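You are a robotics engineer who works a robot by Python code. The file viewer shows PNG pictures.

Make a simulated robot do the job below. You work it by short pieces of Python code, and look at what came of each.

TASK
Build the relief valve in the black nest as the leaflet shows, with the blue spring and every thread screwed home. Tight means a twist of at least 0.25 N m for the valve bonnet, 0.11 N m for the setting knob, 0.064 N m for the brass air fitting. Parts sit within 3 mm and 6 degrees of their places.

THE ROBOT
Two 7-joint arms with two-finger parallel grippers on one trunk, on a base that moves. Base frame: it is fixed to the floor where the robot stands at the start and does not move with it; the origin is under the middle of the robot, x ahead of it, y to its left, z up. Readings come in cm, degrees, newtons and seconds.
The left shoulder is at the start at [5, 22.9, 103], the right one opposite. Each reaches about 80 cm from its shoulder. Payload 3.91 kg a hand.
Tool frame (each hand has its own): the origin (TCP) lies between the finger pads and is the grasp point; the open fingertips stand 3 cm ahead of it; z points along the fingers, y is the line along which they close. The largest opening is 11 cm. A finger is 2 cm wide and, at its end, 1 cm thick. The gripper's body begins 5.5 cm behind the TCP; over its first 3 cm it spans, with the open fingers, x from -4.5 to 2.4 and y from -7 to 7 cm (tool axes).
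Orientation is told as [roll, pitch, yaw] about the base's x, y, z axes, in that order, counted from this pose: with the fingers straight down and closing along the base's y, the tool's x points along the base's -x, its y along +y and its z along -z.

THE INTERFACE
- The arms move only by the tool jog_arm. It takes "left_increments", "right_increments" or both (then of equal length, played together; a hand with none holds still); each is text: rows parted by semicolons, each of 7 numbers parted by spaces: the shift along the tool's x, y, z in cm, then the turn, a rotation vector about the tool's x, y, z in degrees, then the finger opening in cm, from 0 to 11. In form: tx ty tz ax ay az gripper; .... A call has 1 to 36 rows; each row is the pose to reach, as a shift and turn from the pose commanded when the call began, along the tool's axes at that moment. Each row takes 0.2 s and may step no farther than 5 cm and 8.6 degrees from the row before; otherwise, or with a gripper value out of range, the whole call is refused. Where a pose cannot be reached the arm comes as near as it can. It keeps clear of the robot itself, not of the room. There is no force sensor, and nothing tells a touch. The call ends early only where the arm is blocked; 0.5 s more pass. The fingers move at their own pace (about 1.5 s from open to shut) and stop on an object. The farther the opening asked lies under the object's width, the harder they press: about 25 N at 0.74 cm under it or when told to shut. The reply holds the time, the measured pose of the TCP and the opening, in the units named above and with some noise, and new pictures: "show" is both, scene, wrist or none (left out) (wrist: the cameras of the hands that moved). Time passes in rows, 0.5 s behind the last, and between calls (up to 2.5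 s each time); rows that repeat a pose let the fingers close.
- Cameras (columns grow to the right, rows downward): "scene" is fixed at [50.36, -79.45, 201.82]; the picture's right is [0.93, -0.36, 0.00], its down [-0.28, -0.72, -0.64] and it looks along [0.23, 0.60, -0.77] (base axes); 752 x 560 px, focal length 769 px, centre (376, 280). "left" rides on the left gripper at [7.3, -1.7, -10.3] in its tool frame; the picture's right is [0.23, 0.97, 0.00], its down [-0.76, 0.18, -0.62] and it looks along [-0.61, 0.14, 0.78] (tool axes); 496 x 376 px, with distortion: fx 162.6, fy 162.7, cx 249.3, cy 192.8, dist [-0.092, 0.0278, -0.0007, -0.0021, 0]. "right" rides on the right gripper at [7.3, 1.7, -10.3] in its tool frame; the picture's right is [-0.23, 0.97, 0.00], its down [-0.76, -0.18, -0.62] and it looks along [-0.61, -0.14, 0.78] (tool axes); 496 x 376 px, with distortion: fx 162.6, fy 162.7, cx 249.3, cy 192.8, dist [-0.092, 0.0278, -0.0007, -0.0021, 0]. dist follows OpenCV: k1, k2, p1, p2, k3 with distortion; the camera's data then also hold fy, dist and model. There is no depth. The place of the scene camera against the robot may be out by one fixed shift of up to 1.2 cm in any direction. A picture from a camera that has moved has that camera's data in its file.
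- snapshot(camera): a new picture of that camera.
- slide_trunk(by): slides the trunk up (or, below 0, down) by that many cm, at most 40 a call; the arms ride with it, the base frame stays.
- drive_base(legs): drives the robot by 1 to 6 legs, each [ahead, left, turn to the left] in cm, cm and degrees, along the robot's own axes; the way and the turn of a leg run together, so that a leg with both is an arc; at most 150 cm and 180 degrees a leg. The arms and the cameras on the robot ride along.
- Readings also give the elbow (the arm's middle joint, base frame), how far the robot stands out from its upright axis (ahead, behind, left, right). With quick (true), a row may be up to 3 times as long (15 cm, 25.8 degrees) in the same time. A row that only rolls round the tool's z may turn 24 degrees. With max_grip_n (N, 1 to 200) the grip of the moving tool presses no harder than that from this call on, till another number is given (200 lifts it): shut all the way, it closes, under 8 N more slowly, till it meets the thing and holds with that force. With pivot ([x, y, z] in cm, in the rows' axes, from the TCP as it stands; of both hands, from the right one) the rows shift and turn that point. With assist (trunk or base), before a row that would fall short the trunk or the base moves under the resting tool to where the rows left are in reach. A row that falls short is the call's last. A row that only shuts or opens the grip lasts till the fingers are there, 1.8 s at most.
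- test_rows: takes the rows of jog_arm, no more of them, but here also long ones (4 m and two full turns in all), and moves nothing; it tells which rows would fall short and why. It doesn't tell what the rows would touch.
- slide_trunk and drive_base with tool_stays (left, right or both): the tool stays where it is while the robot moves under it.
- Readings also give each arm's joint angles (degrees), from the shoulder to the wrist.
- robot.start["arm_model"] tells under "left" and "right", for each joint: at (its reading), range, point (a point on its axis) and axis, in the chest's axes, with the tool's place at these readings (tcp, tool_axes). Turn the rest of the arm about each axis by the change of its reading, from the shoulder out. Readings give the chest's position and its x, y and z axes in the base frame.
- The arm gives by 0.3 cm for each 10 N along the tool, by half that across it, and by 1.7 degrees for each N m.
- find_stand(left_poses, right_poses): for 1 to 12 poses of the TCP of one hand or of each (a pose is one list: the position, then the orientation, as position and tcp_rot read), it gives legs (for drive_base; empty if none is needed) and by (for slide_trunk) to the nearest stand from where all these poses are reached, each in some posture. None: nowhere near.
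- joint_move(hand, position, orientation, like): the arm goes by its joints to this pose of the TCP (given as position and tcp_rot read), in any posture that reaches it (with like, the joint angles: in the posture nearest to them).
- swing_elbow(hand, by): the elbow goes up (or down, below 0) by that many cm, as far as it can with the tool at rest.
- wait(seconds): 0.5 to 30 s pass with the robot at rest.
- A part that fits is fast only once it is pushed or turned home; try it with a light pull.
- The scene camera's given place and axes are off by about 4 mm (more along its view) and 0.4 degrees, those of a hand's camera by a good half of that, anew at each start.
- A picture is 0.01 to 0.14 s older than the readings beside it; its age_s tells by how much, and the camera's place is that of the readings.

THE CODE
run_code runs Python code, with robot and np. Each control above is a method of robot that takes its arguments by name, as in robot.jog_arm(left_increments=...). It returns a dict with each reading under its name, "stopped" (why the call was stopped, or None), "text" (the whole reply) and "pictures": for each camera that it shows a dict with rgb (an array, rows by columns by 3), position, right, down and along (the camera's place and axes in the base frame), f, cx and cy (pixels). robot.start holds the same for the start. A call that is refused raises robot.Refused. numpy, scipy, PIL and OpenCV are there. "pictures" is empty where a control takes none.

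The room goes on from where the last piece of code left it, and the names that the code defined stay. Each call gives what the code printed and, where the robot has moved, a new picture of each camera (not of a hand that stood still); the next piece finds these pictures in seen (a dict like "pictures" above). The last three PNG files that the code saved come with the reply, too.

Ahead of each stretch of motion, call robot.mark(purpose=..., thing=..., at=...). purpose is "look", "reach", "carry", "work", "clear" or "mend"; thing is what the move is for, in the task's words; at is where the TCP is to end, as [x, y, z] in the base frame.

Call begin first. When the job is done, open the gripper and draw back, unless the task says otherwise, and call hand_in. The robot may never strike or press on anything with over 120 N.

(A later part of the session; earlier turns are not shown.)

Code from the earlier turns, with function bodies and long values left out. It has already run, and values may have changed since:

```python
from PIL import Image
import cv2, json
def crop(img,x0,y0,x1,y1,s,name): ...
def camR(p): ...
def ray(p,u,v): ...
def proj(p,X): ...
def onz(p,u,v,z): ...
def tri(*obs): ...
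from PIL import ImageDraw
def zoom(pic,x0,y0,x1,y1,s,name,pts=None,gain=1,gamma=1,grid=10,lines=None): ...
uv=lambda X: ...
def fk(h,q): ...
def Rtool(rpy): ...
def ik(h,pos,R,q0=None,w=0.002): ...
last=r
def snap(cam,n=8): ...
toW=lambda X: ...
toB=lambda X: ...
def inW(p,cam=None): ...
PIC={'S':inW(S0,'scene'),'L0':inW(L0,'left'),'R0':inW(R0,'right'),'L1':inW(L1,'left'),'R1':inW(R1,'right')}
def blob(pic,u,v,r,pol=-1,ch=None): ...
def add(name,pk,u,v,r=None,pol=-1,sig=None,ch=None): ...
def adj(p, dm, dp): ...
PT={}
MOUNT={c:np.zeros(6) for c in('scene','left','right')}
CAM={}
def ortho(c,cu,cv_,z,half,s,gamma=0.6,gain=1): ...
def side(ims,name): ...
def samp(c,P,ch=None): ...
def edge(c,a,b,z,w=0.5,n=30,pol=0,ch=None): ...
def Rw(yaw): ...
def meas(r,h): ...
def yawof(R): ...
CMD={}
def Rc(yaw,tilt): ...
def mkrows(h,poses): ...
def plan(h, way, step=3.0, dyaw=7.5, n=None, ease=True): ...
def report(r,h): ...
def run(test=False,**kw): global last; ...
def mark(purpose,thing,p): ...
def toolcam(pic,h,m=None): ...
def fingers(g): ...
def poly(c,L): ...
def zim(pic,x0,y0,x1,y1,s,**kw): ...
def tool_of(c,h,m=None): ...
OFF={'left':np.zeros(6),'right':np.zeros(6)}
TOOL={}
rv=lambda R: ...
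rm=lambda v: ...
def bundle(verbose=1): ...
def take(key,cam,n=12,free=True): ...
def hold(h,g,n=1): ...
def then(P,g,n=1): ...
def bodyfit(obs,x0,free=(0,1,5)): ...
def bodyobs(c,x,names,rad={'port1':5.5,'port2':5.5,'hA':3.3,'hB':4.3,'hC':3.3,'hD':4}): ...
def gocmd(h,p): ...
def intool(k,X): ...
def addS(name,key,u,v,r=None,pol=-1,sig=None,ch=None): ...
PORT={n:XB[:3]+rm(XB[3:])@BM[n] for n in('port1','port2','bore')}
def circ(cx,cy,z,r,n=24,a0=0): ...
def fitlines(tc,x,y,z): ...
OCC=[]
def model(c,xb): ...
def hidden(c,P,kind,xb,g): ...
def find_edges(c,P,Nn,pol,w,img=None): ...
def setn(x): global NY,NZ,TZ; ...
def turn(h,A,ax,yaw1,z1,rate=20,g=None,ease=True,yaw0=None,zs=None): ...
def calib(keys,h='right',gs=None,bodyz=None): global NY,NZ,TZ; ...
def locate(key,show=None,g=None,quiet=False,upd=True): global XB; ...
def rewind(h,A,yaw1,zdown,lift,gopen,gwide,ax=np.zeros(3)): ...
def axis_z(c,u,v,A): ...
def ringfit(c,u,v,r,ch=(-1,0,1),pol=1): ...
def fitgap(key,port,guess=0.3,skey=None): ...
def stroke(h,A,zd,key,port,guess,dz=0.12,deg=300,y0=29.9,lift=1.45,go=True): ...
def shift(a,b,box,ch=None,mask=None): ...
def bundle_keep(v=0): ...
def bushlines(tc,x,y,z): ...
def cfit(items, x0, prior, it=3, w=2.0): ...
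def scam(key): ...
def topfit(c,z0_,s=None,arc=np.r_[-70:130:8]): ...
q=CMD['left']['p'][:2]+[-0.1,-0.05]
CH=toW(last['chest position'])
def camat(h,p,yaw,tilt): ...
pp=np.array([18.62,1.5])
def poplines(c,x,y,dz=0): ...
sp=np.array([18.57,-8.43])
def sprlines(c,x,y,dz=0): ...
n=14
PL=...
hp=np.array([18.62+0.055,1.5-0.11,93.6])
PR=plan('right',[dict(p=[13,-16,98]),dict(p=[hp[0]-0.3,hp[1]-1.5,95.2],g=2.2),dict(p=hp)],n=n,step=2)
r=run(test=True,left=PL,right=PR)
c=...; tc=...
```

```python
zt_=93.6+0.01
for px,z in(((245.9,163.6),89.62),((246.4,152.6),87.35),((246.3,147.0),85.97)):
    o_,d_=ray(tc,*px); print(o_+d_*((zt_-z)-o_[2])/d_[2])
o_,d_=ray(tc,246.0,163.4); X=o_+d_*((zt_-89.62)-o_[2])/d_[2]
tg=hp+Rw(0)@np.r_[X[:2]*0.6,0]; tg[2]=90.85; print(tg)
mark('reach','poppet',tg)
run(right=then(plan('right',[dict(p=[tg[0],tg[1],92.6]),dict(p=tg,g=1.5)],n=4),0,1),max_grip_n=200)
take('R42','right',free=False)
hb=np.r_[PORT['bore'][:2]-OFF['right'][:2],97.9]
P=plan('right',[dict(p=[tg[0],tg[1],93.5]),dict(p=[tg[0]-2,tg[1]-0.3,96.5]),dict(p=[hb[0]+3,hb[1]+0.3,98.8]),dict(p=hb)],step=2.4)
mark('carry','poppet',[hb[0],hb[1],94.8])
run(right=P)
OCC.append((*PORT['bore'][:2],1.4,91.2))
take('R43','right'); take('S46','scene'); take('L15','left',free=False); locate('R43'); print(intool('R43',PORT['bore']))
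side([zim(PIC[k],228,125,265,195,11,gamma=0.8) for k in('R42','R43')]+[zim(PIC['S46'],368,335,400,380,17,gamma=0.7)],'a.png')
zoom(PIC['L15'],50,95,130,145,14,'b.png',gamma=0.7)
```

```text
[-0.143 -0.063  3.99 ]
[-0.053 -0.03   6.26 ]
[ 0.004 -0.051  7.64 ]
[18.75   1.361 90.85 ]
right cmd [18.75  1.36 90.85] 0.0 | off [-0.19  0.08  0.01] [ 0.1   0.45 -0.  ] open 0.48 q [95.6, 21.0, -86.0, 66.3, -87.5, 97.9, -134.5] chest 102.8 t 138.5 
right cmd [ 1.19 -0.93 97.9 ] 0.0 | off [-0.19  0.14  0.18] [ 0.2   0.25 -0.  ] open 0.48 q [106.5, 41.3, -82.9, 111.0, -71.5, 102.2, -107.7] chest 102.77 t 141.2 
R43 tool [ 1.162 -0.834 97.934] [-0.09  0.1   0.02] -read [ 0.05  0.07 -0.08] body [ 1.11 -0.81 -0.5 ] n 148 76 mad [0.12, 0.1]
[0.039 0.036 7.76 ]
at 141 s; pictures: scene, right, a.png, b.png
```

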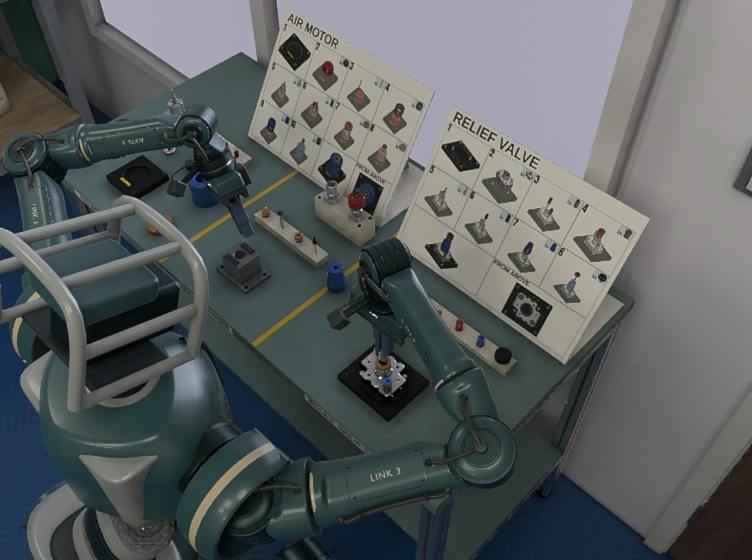

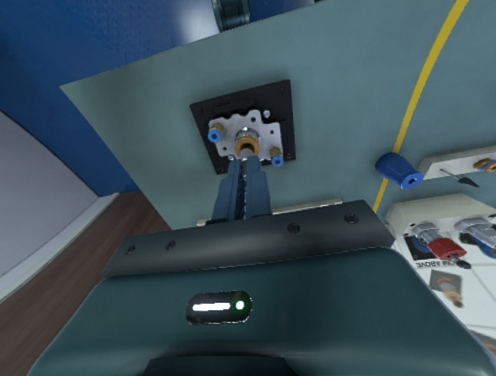

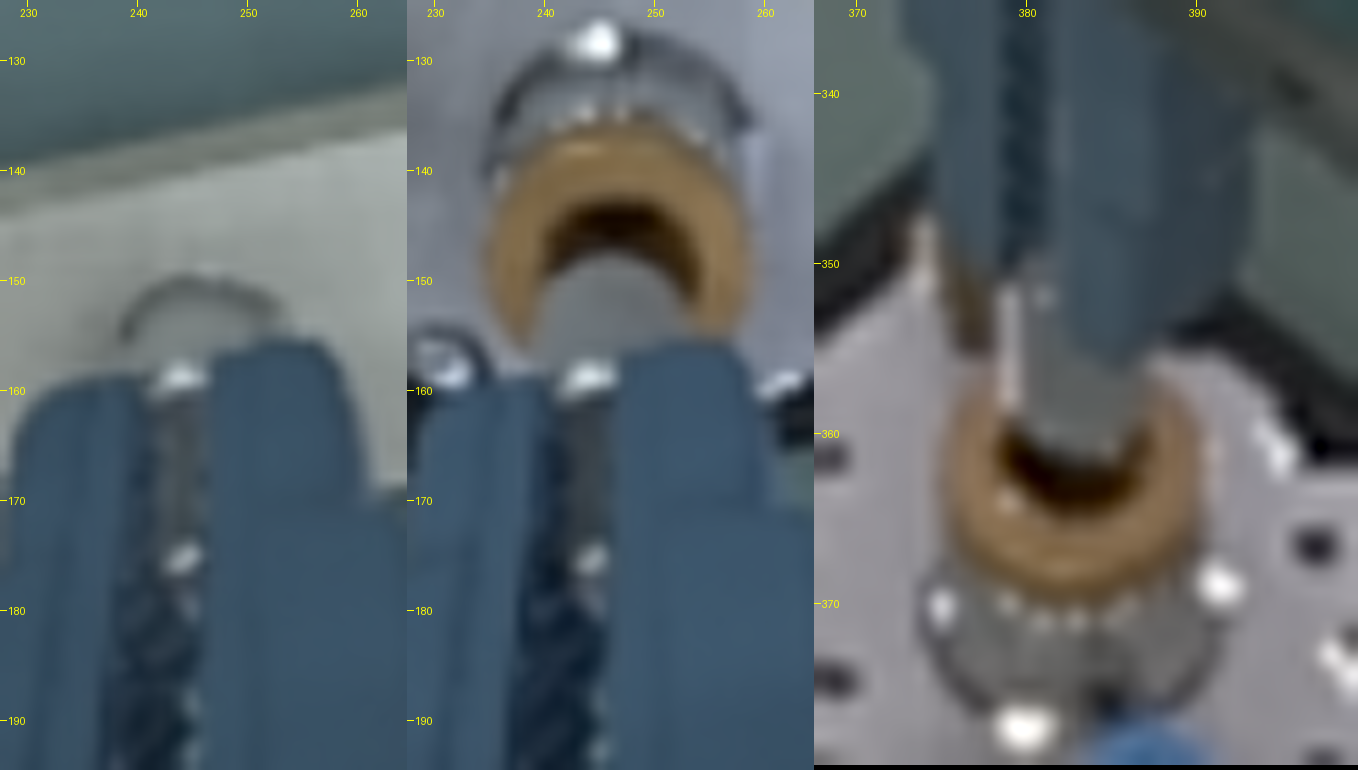

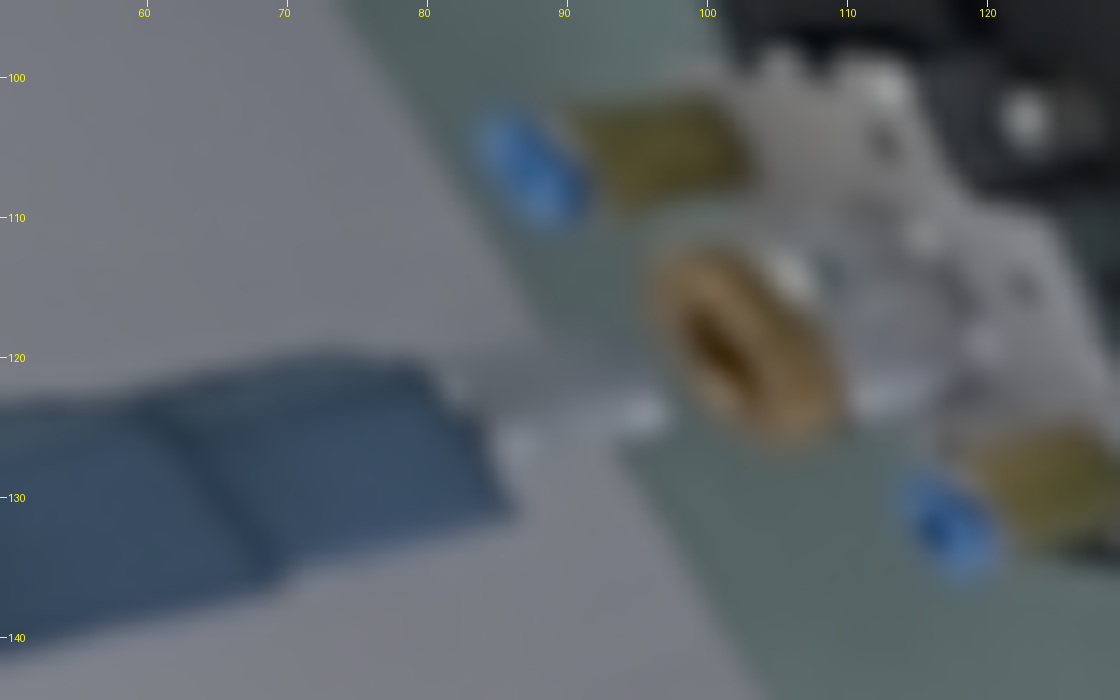

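```python
s=scam('S46'); c=CAM['R43']; tp,tR=TOOL['R43']; s45=scam('S45'); G=[.3,.4,.3]
xm=cfit([(c,lambda x:(x[:3],x[3]),np.r_[100:260:8],1,G),(s45,lambda x:(x[:3],x[3]),np.r_[0:360:15],1,G),(s,lambda x:(x[:3],x[3]),np.r_[140:300:15],1,G)],[*PORT['bore'][:2],91.15,0.73],[.1,.1,.2,.1],w=1.2)
b0=tp+tR@[0,0,5.7]
xp=cfit([(c,lambda x:(x[:3],x[3]),np.r_[110:235:6],-1,[-.3,0,1]),(s,lambda x:(x[:3],x[3]),np.r_[150:300:12],-1,[-.3,0,1])],[*b0,0.66],[.3,.3,.5,.03],w=1.5)
print('poppet rim - mouth',xp[:3]-xm[:3],'in tool',intool('R43',xp[:3]),'bore',PORT['bore'])
L=lambda c:[proj(c,circ(*xp)),proj(c,circ(*xm)),proj(c,circ(xp[0],xp[1],tp[2]-3.5,0.68))]
cl=adj(PIC['L15'],MOUNT['left'],np.zeros(6))
side([zim(c,228,125,265,175,13,gamma=0.8,lines=L(c)),zim(s,368,340,400,375,18,gamma=0.7,lines=L(s)),zim(cl,75,105,115,135,14,gamma=0.8,lines=L(cl))],'a.png')
```

```text
scene tie -0.008312439655469461 0.05428550171865254 91 0.1
scene tie -0.02704727654997896 0.06566497178903319 98 0.08
cfit [ 1.055 -0.803 91.159  0.767] [(20, 0.18), (24, 0.11), (11, 0.12)]
cfit [ 1.062 -0.855 92.228  0.66 ] [(21, 0.1), (13, 0.19)]
poppet rim - mouth [ 0.007 -0.052  1.069] in tool [ 0.09  -0.012  5.706] bore [ 1.109 -0.81  90.174]
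at 141 s; pictures: a.png
```

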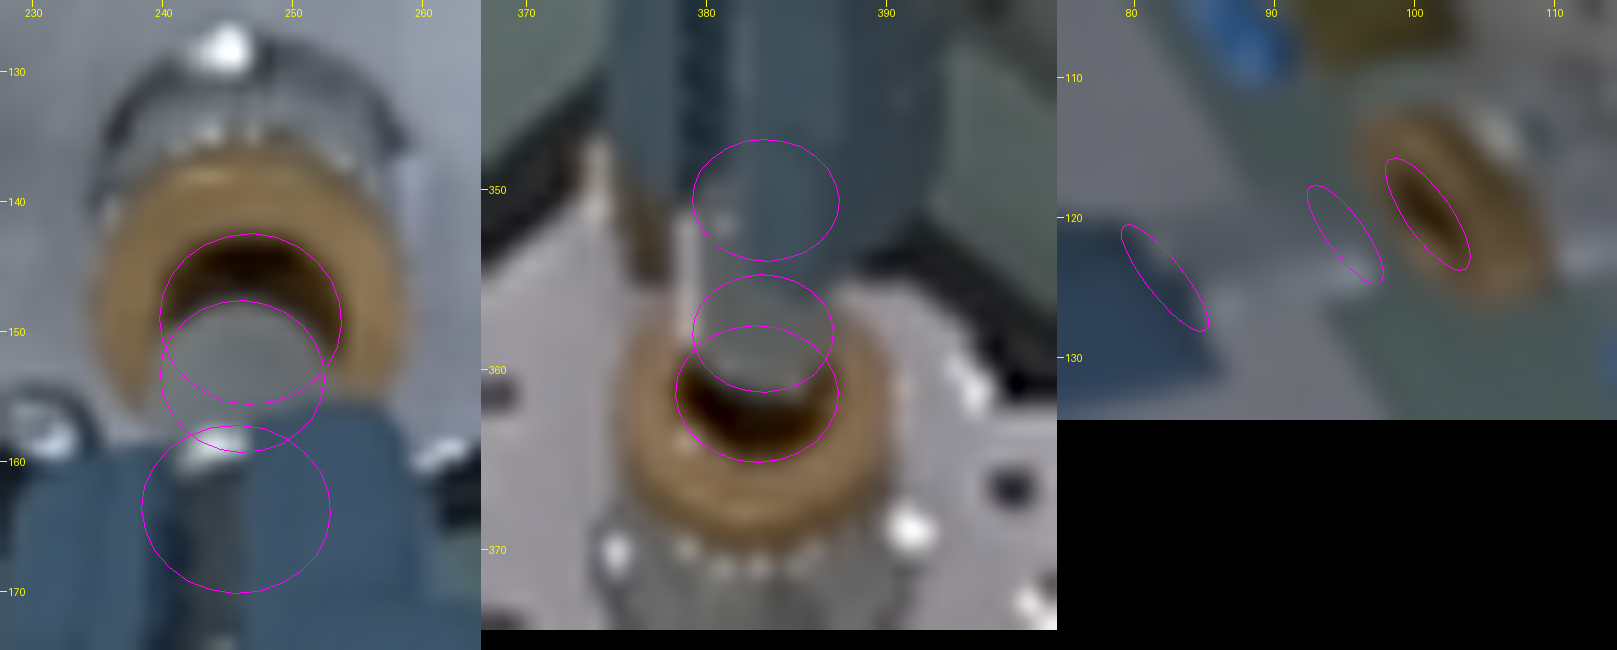

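```python
tg=CMD['right']['p']+np.array([0.01,0.04,0]); 
mark('carry','poppet',[tg[0],tg[1],94.7])
run(right=plan('right',[dict(p=[tg[0],tg[1],97.1]),dict(p=[tg[0],tg[1],95.6])],n=7))
take('R44','right',free=False); locate('R44'); take('S47','scene')
side([zim(PIC['R44'],228,135,265,195,11,gamma=0.8),zim(PIC['S47'],368,335,400,380,15,gamma=0.7)],'a.png')
```

```text
right cmd [ 1.2  -0.89 95.6 ] 0.0 | off [-0.14  0.09  0.2 ] [ 0.1   0.25 -0.  ] open 0.48 q [104.1, 41.9, -84.0, 112.8, -74.2, 100.1, -107.4] chest 102.77 t 142.7 
R44 tool [ 1.197 -0.807 95.656] [-0.18  0.16  0.03] -read [ 0.06 -0.   -0.03] body [ 1.12 -0.81 -0.45] n 137 76 mad [0.15, 0.1]
at 143 s; pictures: scene, right, a.png
```

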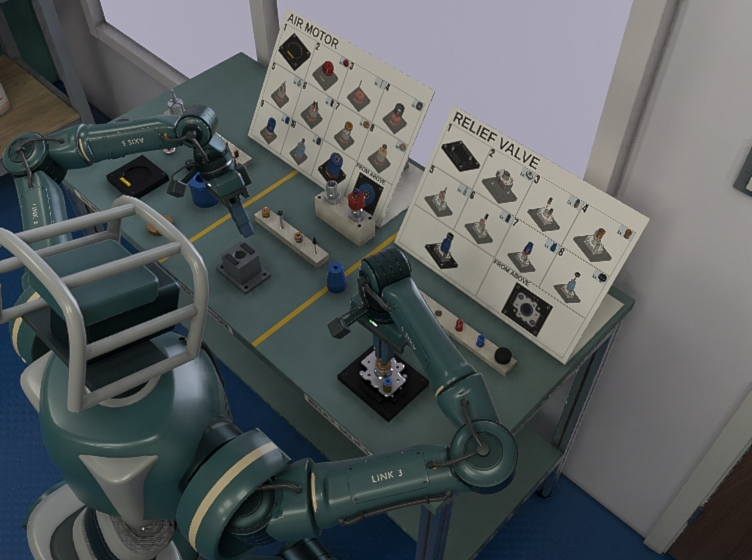

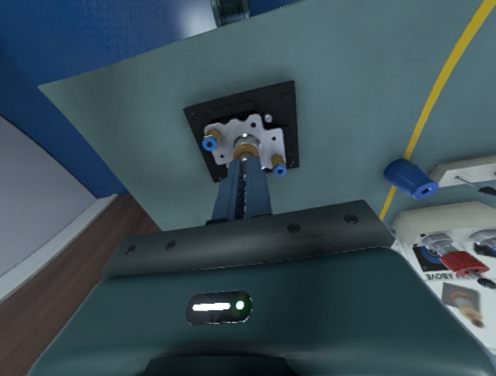

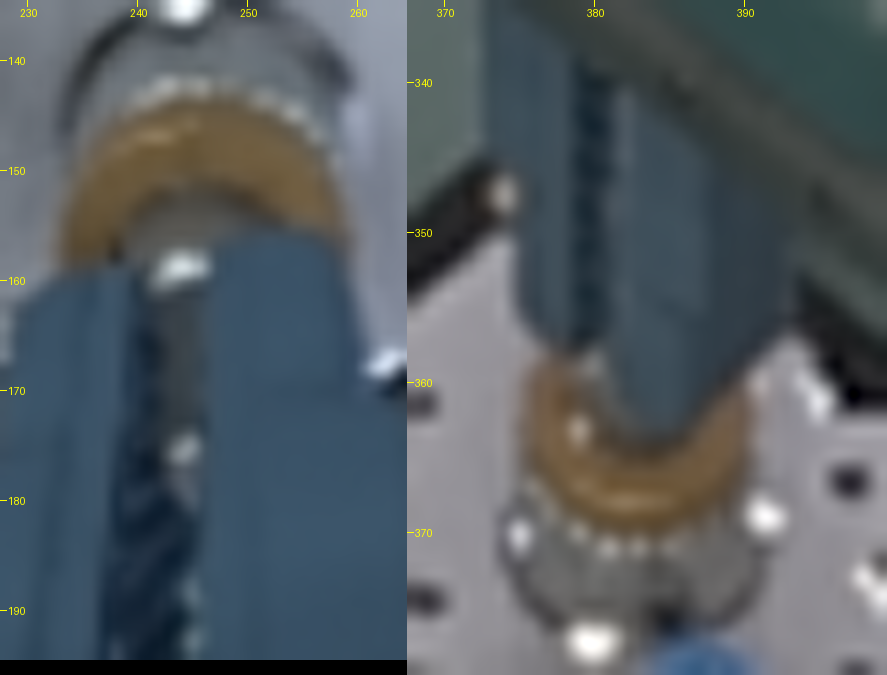

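```python
mark('carry','poppet',[tg[0],tg[1],94.65])
run(right=plan('right',[dict(p=[tg[0],tg[1],94.65])],n=4))
take('R45','right',free=False); locate('R45')
dz=TOOL['R45'][0][2]-94.65; print(dz)
mark('clear','poppet',[tg[0],tg[1],97.5])
run(right=hold('right',2.4,2))
take('R46','right'); locate('R46'); take('S48','scene'); take('L16','left',free=False)
side([zim(PIC[k],228,135,265,195,11,gamma=0.8) for k in('R45','R46')]+[zim(PIC['S48'],368,335,400,380,15,gamma=0.7)],'a.png')
```

```text
right cmd [ 1.2  -0.89 94.65] 0.0 | off [-0.05  0.1   0.21] [ 0.2  -0.05  0.  ] open 0.48 q [103.1, 42.2, -84.5, 113.4, -75.2, 99.2, -107.2] chest 102.77 t 143.8 
R45 tool [ 1.184 -0.798 94.757] [-0.16 -0.05  0.07] -read [-0.01 -0.02 -0.04] body [ 1.11 -0.81 -0.48] n 133 76 mad [0.11, 0.1]
0.10677132741409423
right cmd [ 1.2  -0.89 94.65] 0.0 | off [-0.05  0.1   0.21] [ 0.2  -0.05  0.  ] open 2.36 q [103.1, 42.2, -84.5, 113.4, -75.3, 99.2, -107.2] chest 102.77 t 144.8 
R46 tool [ 1.181 -0.801 94.758] [-0.16 -0.06  0.06] -read [-0.01 -0.02 -0.04] body [ 1.12 -0.81 -0.51] n 126 76 mad [0.14, 0.1]
at 145 s; pictures: scene, right, a.png
```

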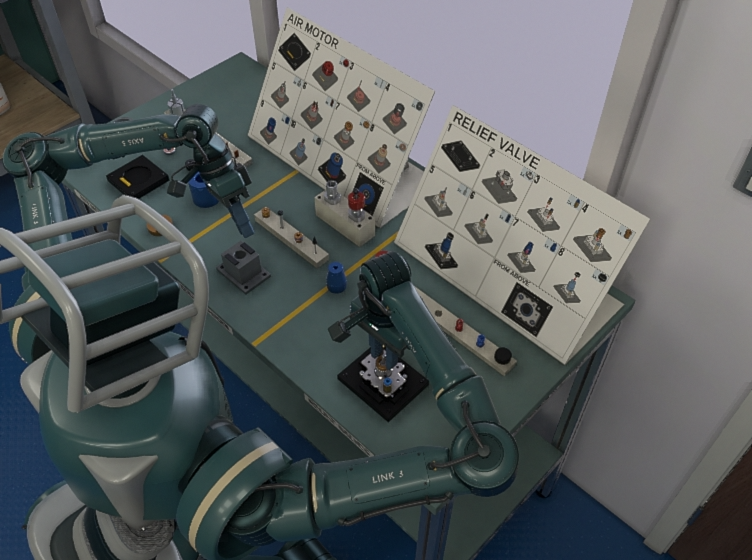

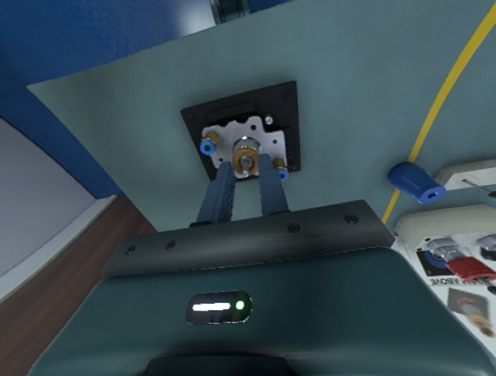

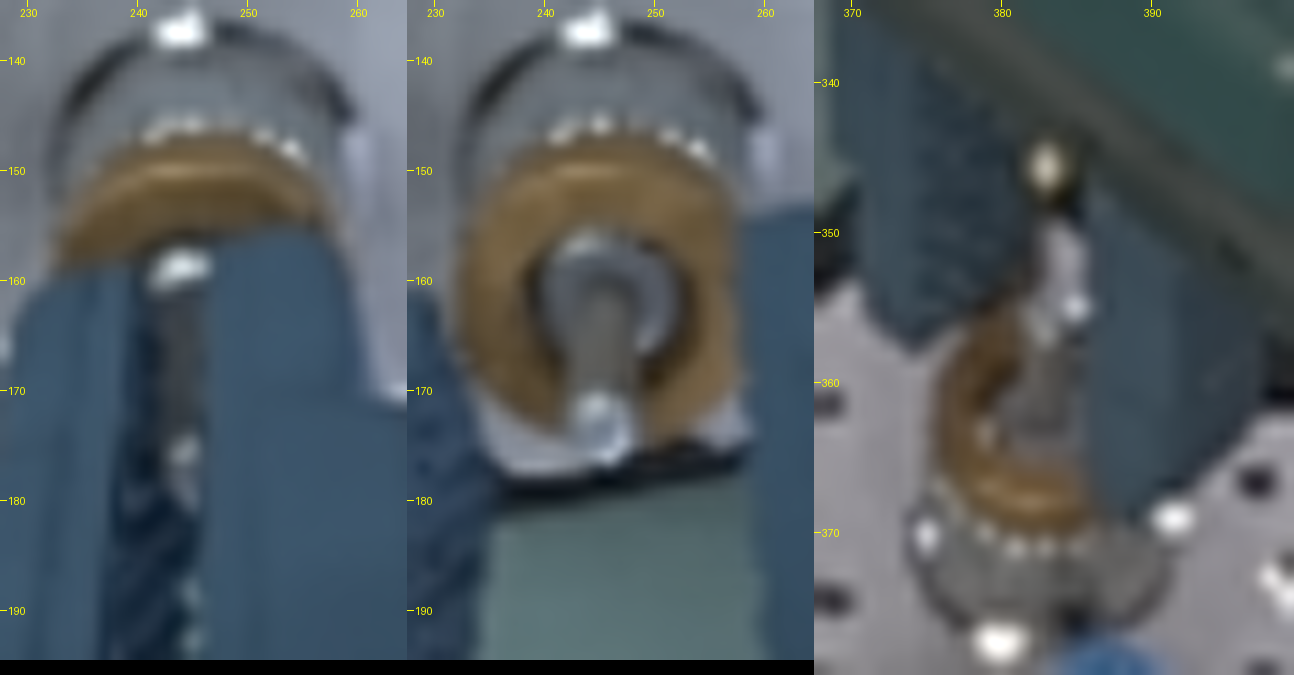

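```python
c=CAM['R46']; print('stem tip',axis_z(c,245.2,173.7,xm),'shoulder',axis_z(c,245.5,161,xm))
hs=np.array([18.5+0.08,-8.5-0.11,92.0])
P=plan('right',[dict(p=[tg[0],tg[1],97.2]),dict(p=[tg[0]+2.5,tg[1]-1,97.8]),dict(p=[hs[0]-1.5,hs[1]+0.6,94.2],g=2.6),dict(p=hs)],step=2.6)
mark('reach','blue spring',[hs[0],hs[1],89.55])
run(right=P)
take('R47','right'); take('S49','scene'); take('L17','left',free=False); c=CAM['R47']; tc=toolcam(c,'right',MOUNT['right'])
side([zim(c,225,130,270,180,14,gamma=0.7,lines=[proj(tc,circ(0,0,92.05-z,0.64)) for z in(85.97,87.95)]),zim(c,150,130,230,200,9,gamma=0.6),zim(PIC['S49'],368,335,400,380,14,gamma=0.7)],'a.png')
```

```text
stem tip (np.float64(93.0425332991199), np.float64(0.014564858501205596)) shoulder (np.float64(90.77825162563394), np.float64(0.042449617005701316))
right cmd [18.58 -8.61 92.  ] 0.0 | off [-0.05  0.17  0.07] [0.1  0.25 0.1 ] open 2.55 q [97.1, 33.7, -87.6, 70.2, -86.5, 98.2, -143.3] chest 103.35 t 147.4
at 147 s; pictures: scene, right, a.png
```

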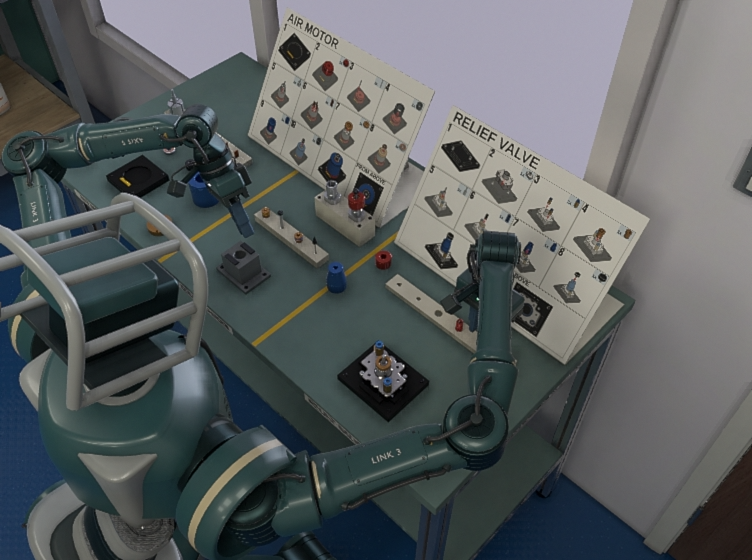

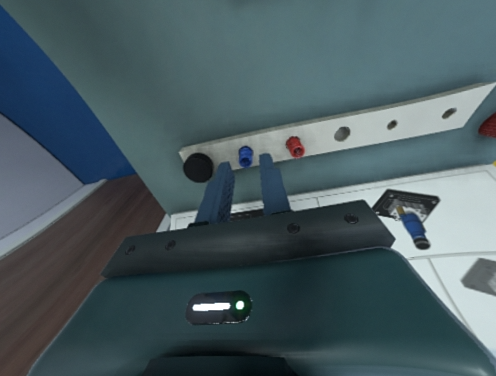

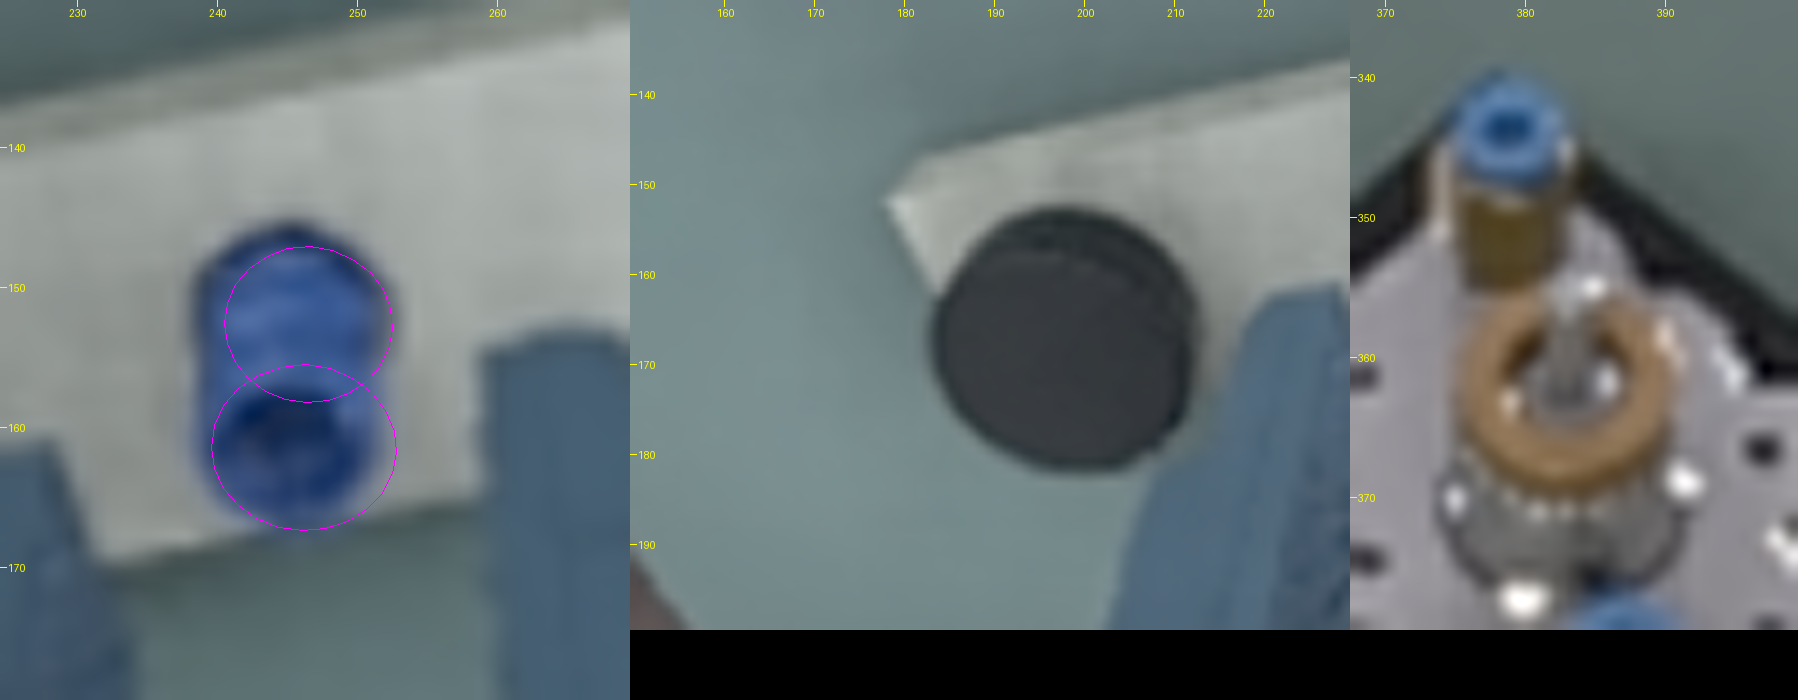

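```python
tg=hs+Rw(0)@np.array([0.06,-0.11,0]); tg[2]=89.5
mark('reach','blue spring',tg)
run(right=then(plan('right',[dict(p=[tg[0],tg[1],91.0]),dict(p=tg,g=2.1)],n=4),0,1),max_grip_n=15)
take('R48','right',free=False)
hb=np.array([1.15,-0.90,98.6])
P=plan('right',[dict(p=[tg[0],tg[1],92.3]),dict(p=[tg[0]-2,tg[1]+0.8,96]),dict(p=[hb[0]+4,hb[1]-1.6,99.6]),dict(p=[hb[0]+0.6,hb[1]-0.2,99.4]),dict(p=hb)],step=2.4)
mark('carry','blue spring',[hb[0],hb[1],95.5])
run(right=P)
take('R49','right'); take('S50','scene'); take('L18','left',free=False); locate('R49'); print(intool('R49',xm[:3]))
side([zim(PIC[k],228,125,265,195,11,gamma=0.8) for k in('R48','R49')]+[zim(PIC['S50'],368,332,400,377,17,gamma=0.7)],'a.png')
zoom(PIC['L18'],50,95,130,145,14,'b.png',gamma=0.7)
```

```text
right cmd [18.52 -8.72 89.5 ] 0.0 | off [-0.11  0.22  0.03] [0.4  0.15 0.2 ] open 1.27 q [94.8, 34.6, -88.1, 71.6, -87.6, 95.7, -143.0] chest 103.35 t 149.4 
right cmd [ 1.15 -0.9  98.6 ] 0.0 | off [-0.16  0.09 -0.04] [0.4  0.15 0.2 ] open 1.27 q [109.7, 41.5, -85.9, 110.6, -69.7, 100.5, -108.7] chest 102.96 t 152.3 
R49 tool [ 1.141 -0.866 98.496] [0.07 0.12 0.19] -read [-0.01  0.    0.01] body [ 1.1  -0.8  -0.41] n 149 73 mad [0.12, 0.1]
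[0.071 0.054 7.337]
at 152 s; pictures: scene, right, a.png, b.png
```

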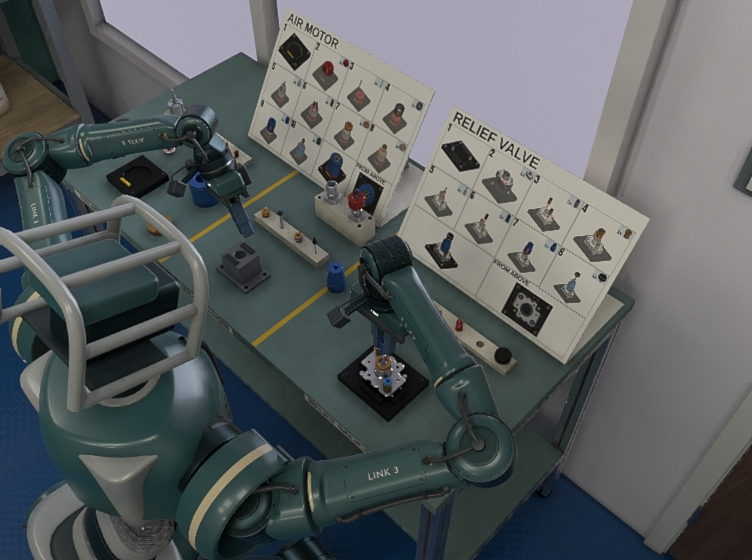

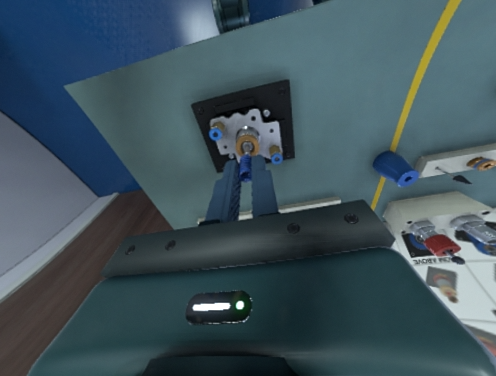

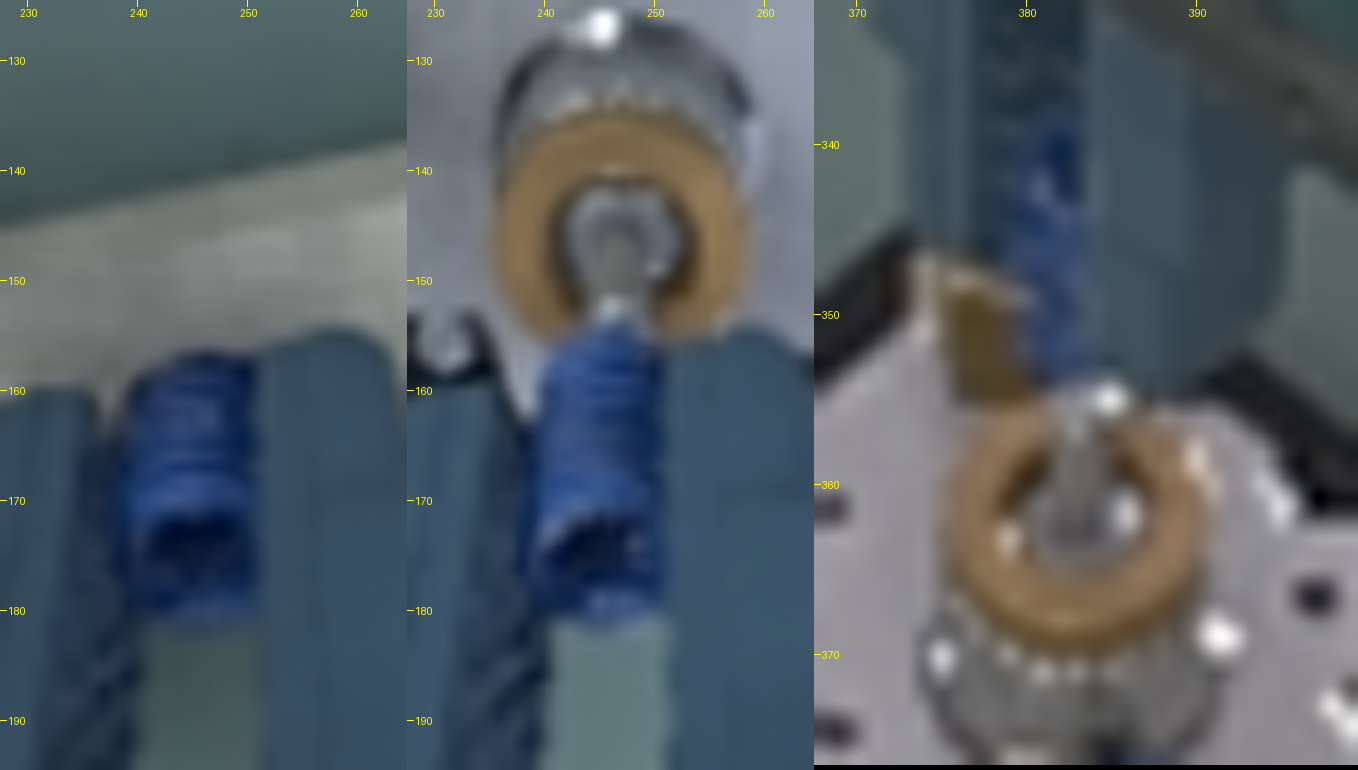

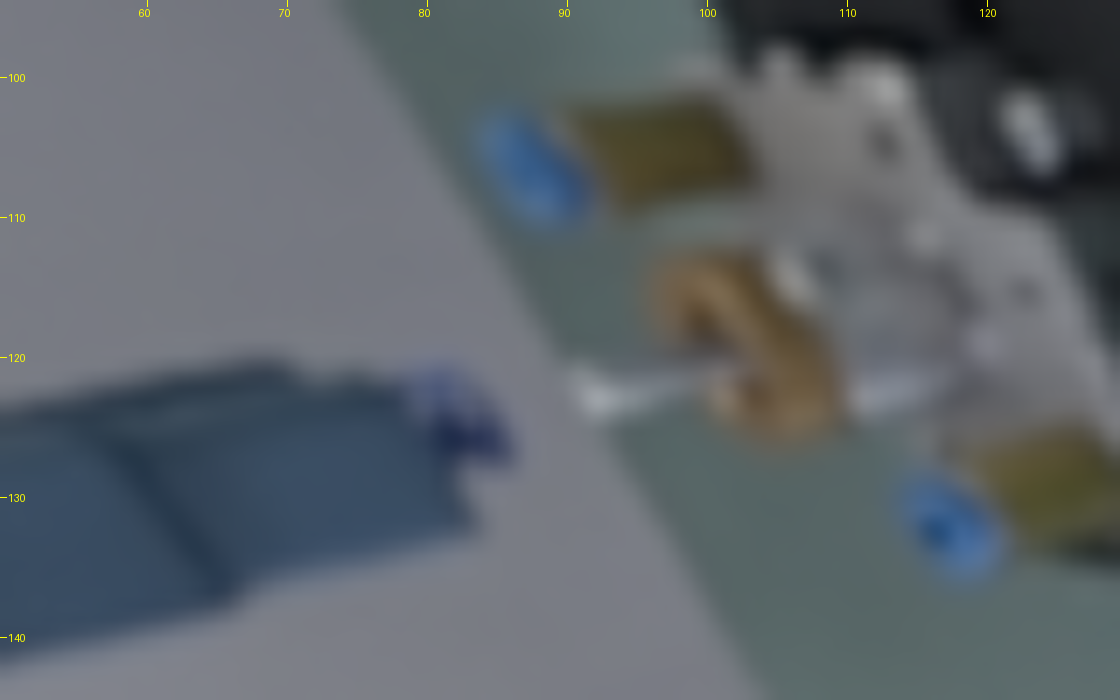

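```python
def lcam(key):
    s=adj(PIC[key],MOUNT['left'],np.zeros(6))
    # tie the resting left camera to the fittings' tops and the bush
    P=np.array([PORT['port1']+[0,0,2.72],PORT['port2']+[0,0,2.72]]); p=proj(s,P)
    e=np.array([blob(s,*a,5,1,[-1,0,1]) for a in p])-p; e0=proj(s,P-[0,0,0.2])-p; d=(e-e0).mean(0); s['cx']+=d[0]; s['cy']+=d[1]; print('left tie',d,(e-e0)[0]-(e-e0)[1]); return s
s=scam('S50'); c=CAM['R49']; tp,tR=TOOL['R49']; cl=lcam('L18'); Bc=[-1,0,1]
xs_t=cfit([(c,lambda x:(x[:3],0.64),np.r_[-50:50:8],-1,Bc),(c,lambda x:(x[:3],x[3]),np.r_[100:250:10],1,[0,.5,.5])],[*(tp+tR@[0,0,1.55]),0.42],[.3,.3,.05,.1],w=1.5)
xs=cfit([(c,lambda x:(x[:3],0.63),np.r_[120:250:6],-1,Bc),(cl,lambda x:(x[:3],0.63),np.r_[30:190:15],-1,Bc),(s,lambda x:(x[:3],0.63),np.r_[150:230:15],-1,Bc)],tp+tR@[0,0,4.15],[.2,.2,.4],w=1.5)
print('top in tool',intool('R49',xs_t[:3]),'bottom in tool',intool('R49',xs))
tip,e=tri((CAM['R46'],245.2,173.7),(cl,91.5,122.6),(s,383.5,355.5)); print('stem tip',tip,e,'bottom-tip',xs-tip)
L=lambda c:[proj(c,circ(*xs,0.63)),proj(c,circ(*xs_t[:3],0.64)),proj(c,circ(*tip,0.31)),proj(c,circ(*xm))]
side([zim(c,228,135,265,188,13,gamma=0.8,lines=L(c)),zim(s,368,335,400,372,18,gamma=0.7,lines=L(s)),zim(cl,70,105,115,140,14,gamma=0.8,lines=L(cl))],'a.png')
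```

```text
scene tie 0.041131762216366496 0.07463341880463759 91 0.11
left tie [-0.58   0.128] [0.86 0.61]
cfit [ 1.062 -0.857 96.943  0.386] [(13, 0.1), (12, 0.1)]
cfit [ 1.109 -0.852 94.099] [(22, 0.12), (11, 0.1), (6, 0.1)]
top in tool [0.076 0.007 1.553] bottom in tool [0.023 0.009 4.397]
stem tip [ 1.145 -0.835 92.846] [0.03, 0.04, 0.02] bottom-tip [-0.036 -0.017  1.253]
at 152 s; pictures: a.png
```

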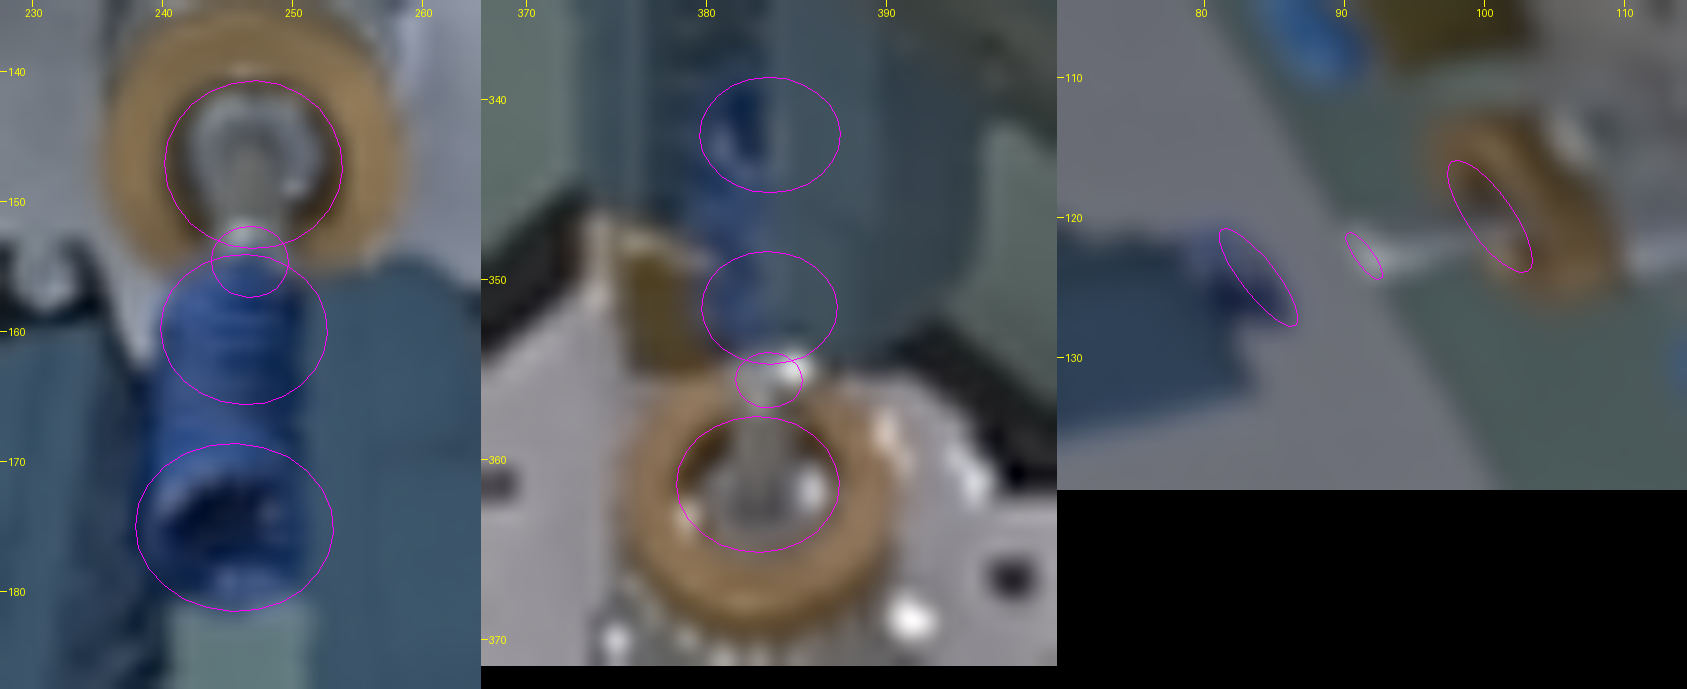

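```python
tg=CMD['right']['p']+np.array([0.0,0.02,0])
mark('carry','blue spring',[tg[0],tg[1],95.3])
run(right=plan('right',[dict(p=[tg[0],tg[1],96.85])],n=6))
take('R50','right',free=False); locate('R50'); sft=shift(PIC['R49'],PIC['R50'],(240,165,250,184),ch=[-1,0,1]); print('slip px',sft)
if TOOL['R50'][0][2]-96.85<0.15 and abs(sft[1])<0.8:
    run(right=plan('right',[dict(p=[tg[0],tg[1],95.25])],n=5))
    take('R51','right',free=False); locate('R51'); print('slip px',shift(PIC['R49'],PIC['R51'],(240,165,250,184),ch=[-1,0,1]))
    take('S51','scene'); take('L19','left',free=False)
    side([zim(PIC[k],228,135,265,195,11,gamma=0.8) for k in('R50','R51')]+[zim(PIC['S51'],368,335,400,380,15,gamma=0.7),zim(PIC['L19'],75,105,115,140,12,gamma=0.8)],'a.png')
```

```text
right cmd [ 1.15 -0.88 96.85] 0.0 | off [-0.1   0.04  0.08] [0.4  0.15 0.2 ] open 1.27 q [108.1, 41.9, -86.7, 111.9, -71.4, 99.0, -108.4] chest 102.96 t 153.6 
R50 tool [ 1.166 -0.857 96.954] [0.12 0.12 0.15] -read [ 0.08  0.02 -0.01] body [ 1.11 -0.81 -0.31] n 134 74 mad [0.11, 0.1]
slip px [0.145 0.197]
right cmd [ 1.15 -0.88 95.25] 0.0 | off [-0.03  0.02  0.03] [0.3  0.25 0.2 ] open 1.27 q [107.7, 42.4, -89.0, 113.1, -72.7, 96.7, -108.4] chest 102.86 t 154.9 
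R51 tool [ 1.147 -0.865 95.253] [0.06 0.11 0.14] -read [-0.02  0.04 -0.03] body [ 1.11 -0.81 -0.43] n 126 73 mad [0.11, 0.1]
slip px [-0.     0.312]
at 155 s; pictures: scene, right, a.png
```

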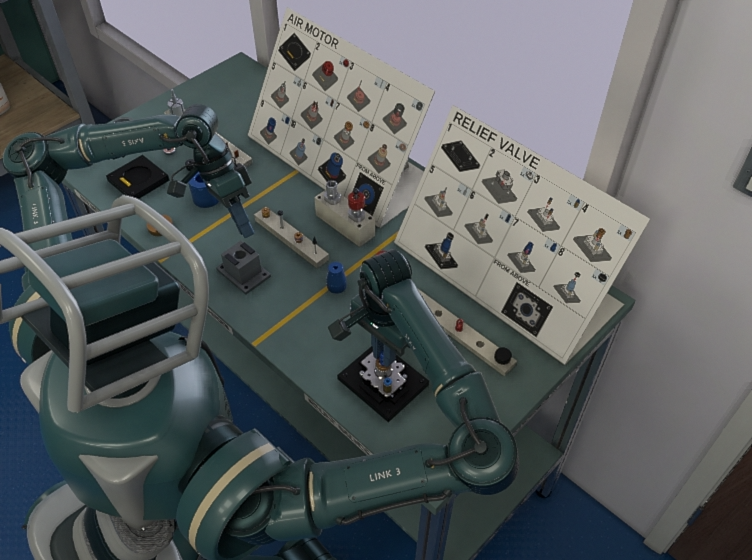

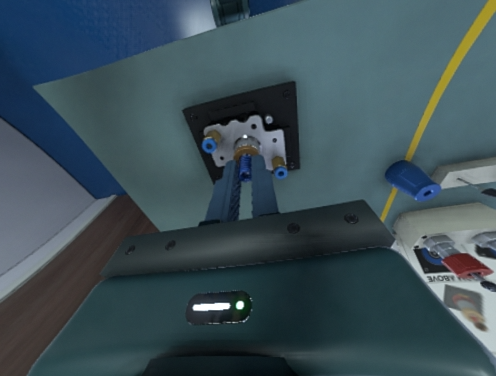

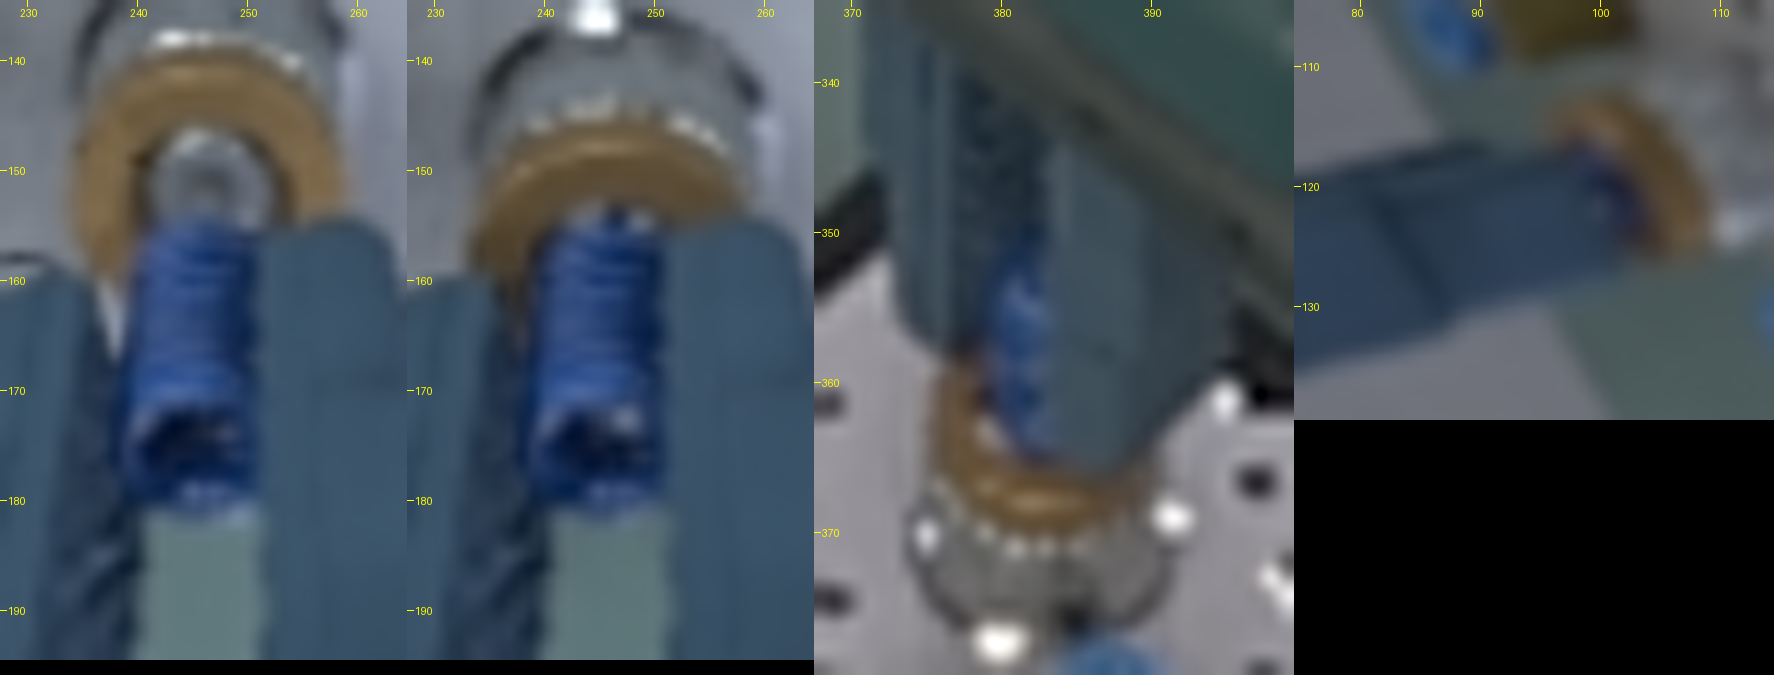

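```python
mark('clear','blue spring',[tg[0],tg[1],98])
run(right=hold('right',2.8,1))
take('R52','right'); locate('R52'); take('S52','scene'); take('L20','left',free=False)
bn=PT['bonnet']; print(bn)
def profile(c,A,half=3,z0=84,z1=91.5,s=70,gamma=0.7):
    d=np.r_[np.array(A[:2])-c['position'][:2],0]; d/=np.linalg.norm(d); t=np.array([d[1],-d[0],0])
    a=np.arange(-half,half,1/s); z=np.arange(z1,z0,-1/s); Aa,Zz=np.meshgrid(a,z); P=np.r_[A[:2],0]+Aa[...,None]*t+Zz[...,None]*np.array([0,0,1.])
    p=proj(c,P.reshape(-1,3)).astype(np.float32); im=cv2.remap(c['f32'].astype(np.float32),p[:,0].reshape(Aa.shape),p[:,1].reshape(Aa.shape),cv2.INTER_CUBIC)
    im=Image.fromarray((255*np.clip(im/255,0,1)**gamma).astype(np.uint8)); dr=ImageDraw.Draw(im)
    for k in range(int(np.ceil(z0)),int(z1)+1): y=(z1-k)*s; dr.line([0,y,14,y],fill=(255,255,0)); dr.text((16,y-5),str(k),fill=(255,255,0))
    for k in range(-int(half)+1,int(half)): x=(k+half)*s; dr.line([x,0,x,12],fill=(255,255,0)); dr.line([x,im.height-12,x,im.height],fill=(255,255,0))
    return im
side([profile(CAM[k],bn,z0=82.5,z1=92.5) for k in('R11','R9','R27','S')],'a.png')
side([zim(PIC['R52'],228,135,265,195,11,gamma=0.8),zim(PIC['S52'],368,335,400,380,15,gamma=0.7),zim(PIC['R11'],385,95,496,180,8,gamma=0.6)],'b.png')
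```

```text
right cmd [ 1.15 -0.88 95.25] 0.0 | off [-0.02  0.03  0.05] [ 0.1  -0.15  0.2 ] open 2.77 q [107.7, 42.3, -89.0, 113.3, -72.9, 96.7, -108.2] chest 102.87 t 155.5 
R52 tool [ 1.134 -0.842 95.279] [-0.17 -0.14  0.11] -read [-0.06  0.06  0.01] body [ 1.11 -0.81 -0.5 ] n 131 71 mad [0.12, 0.1]
[10.786 20.645 90.25 ]
at 156 s; pictures: scene, right, a.png, b.png
```

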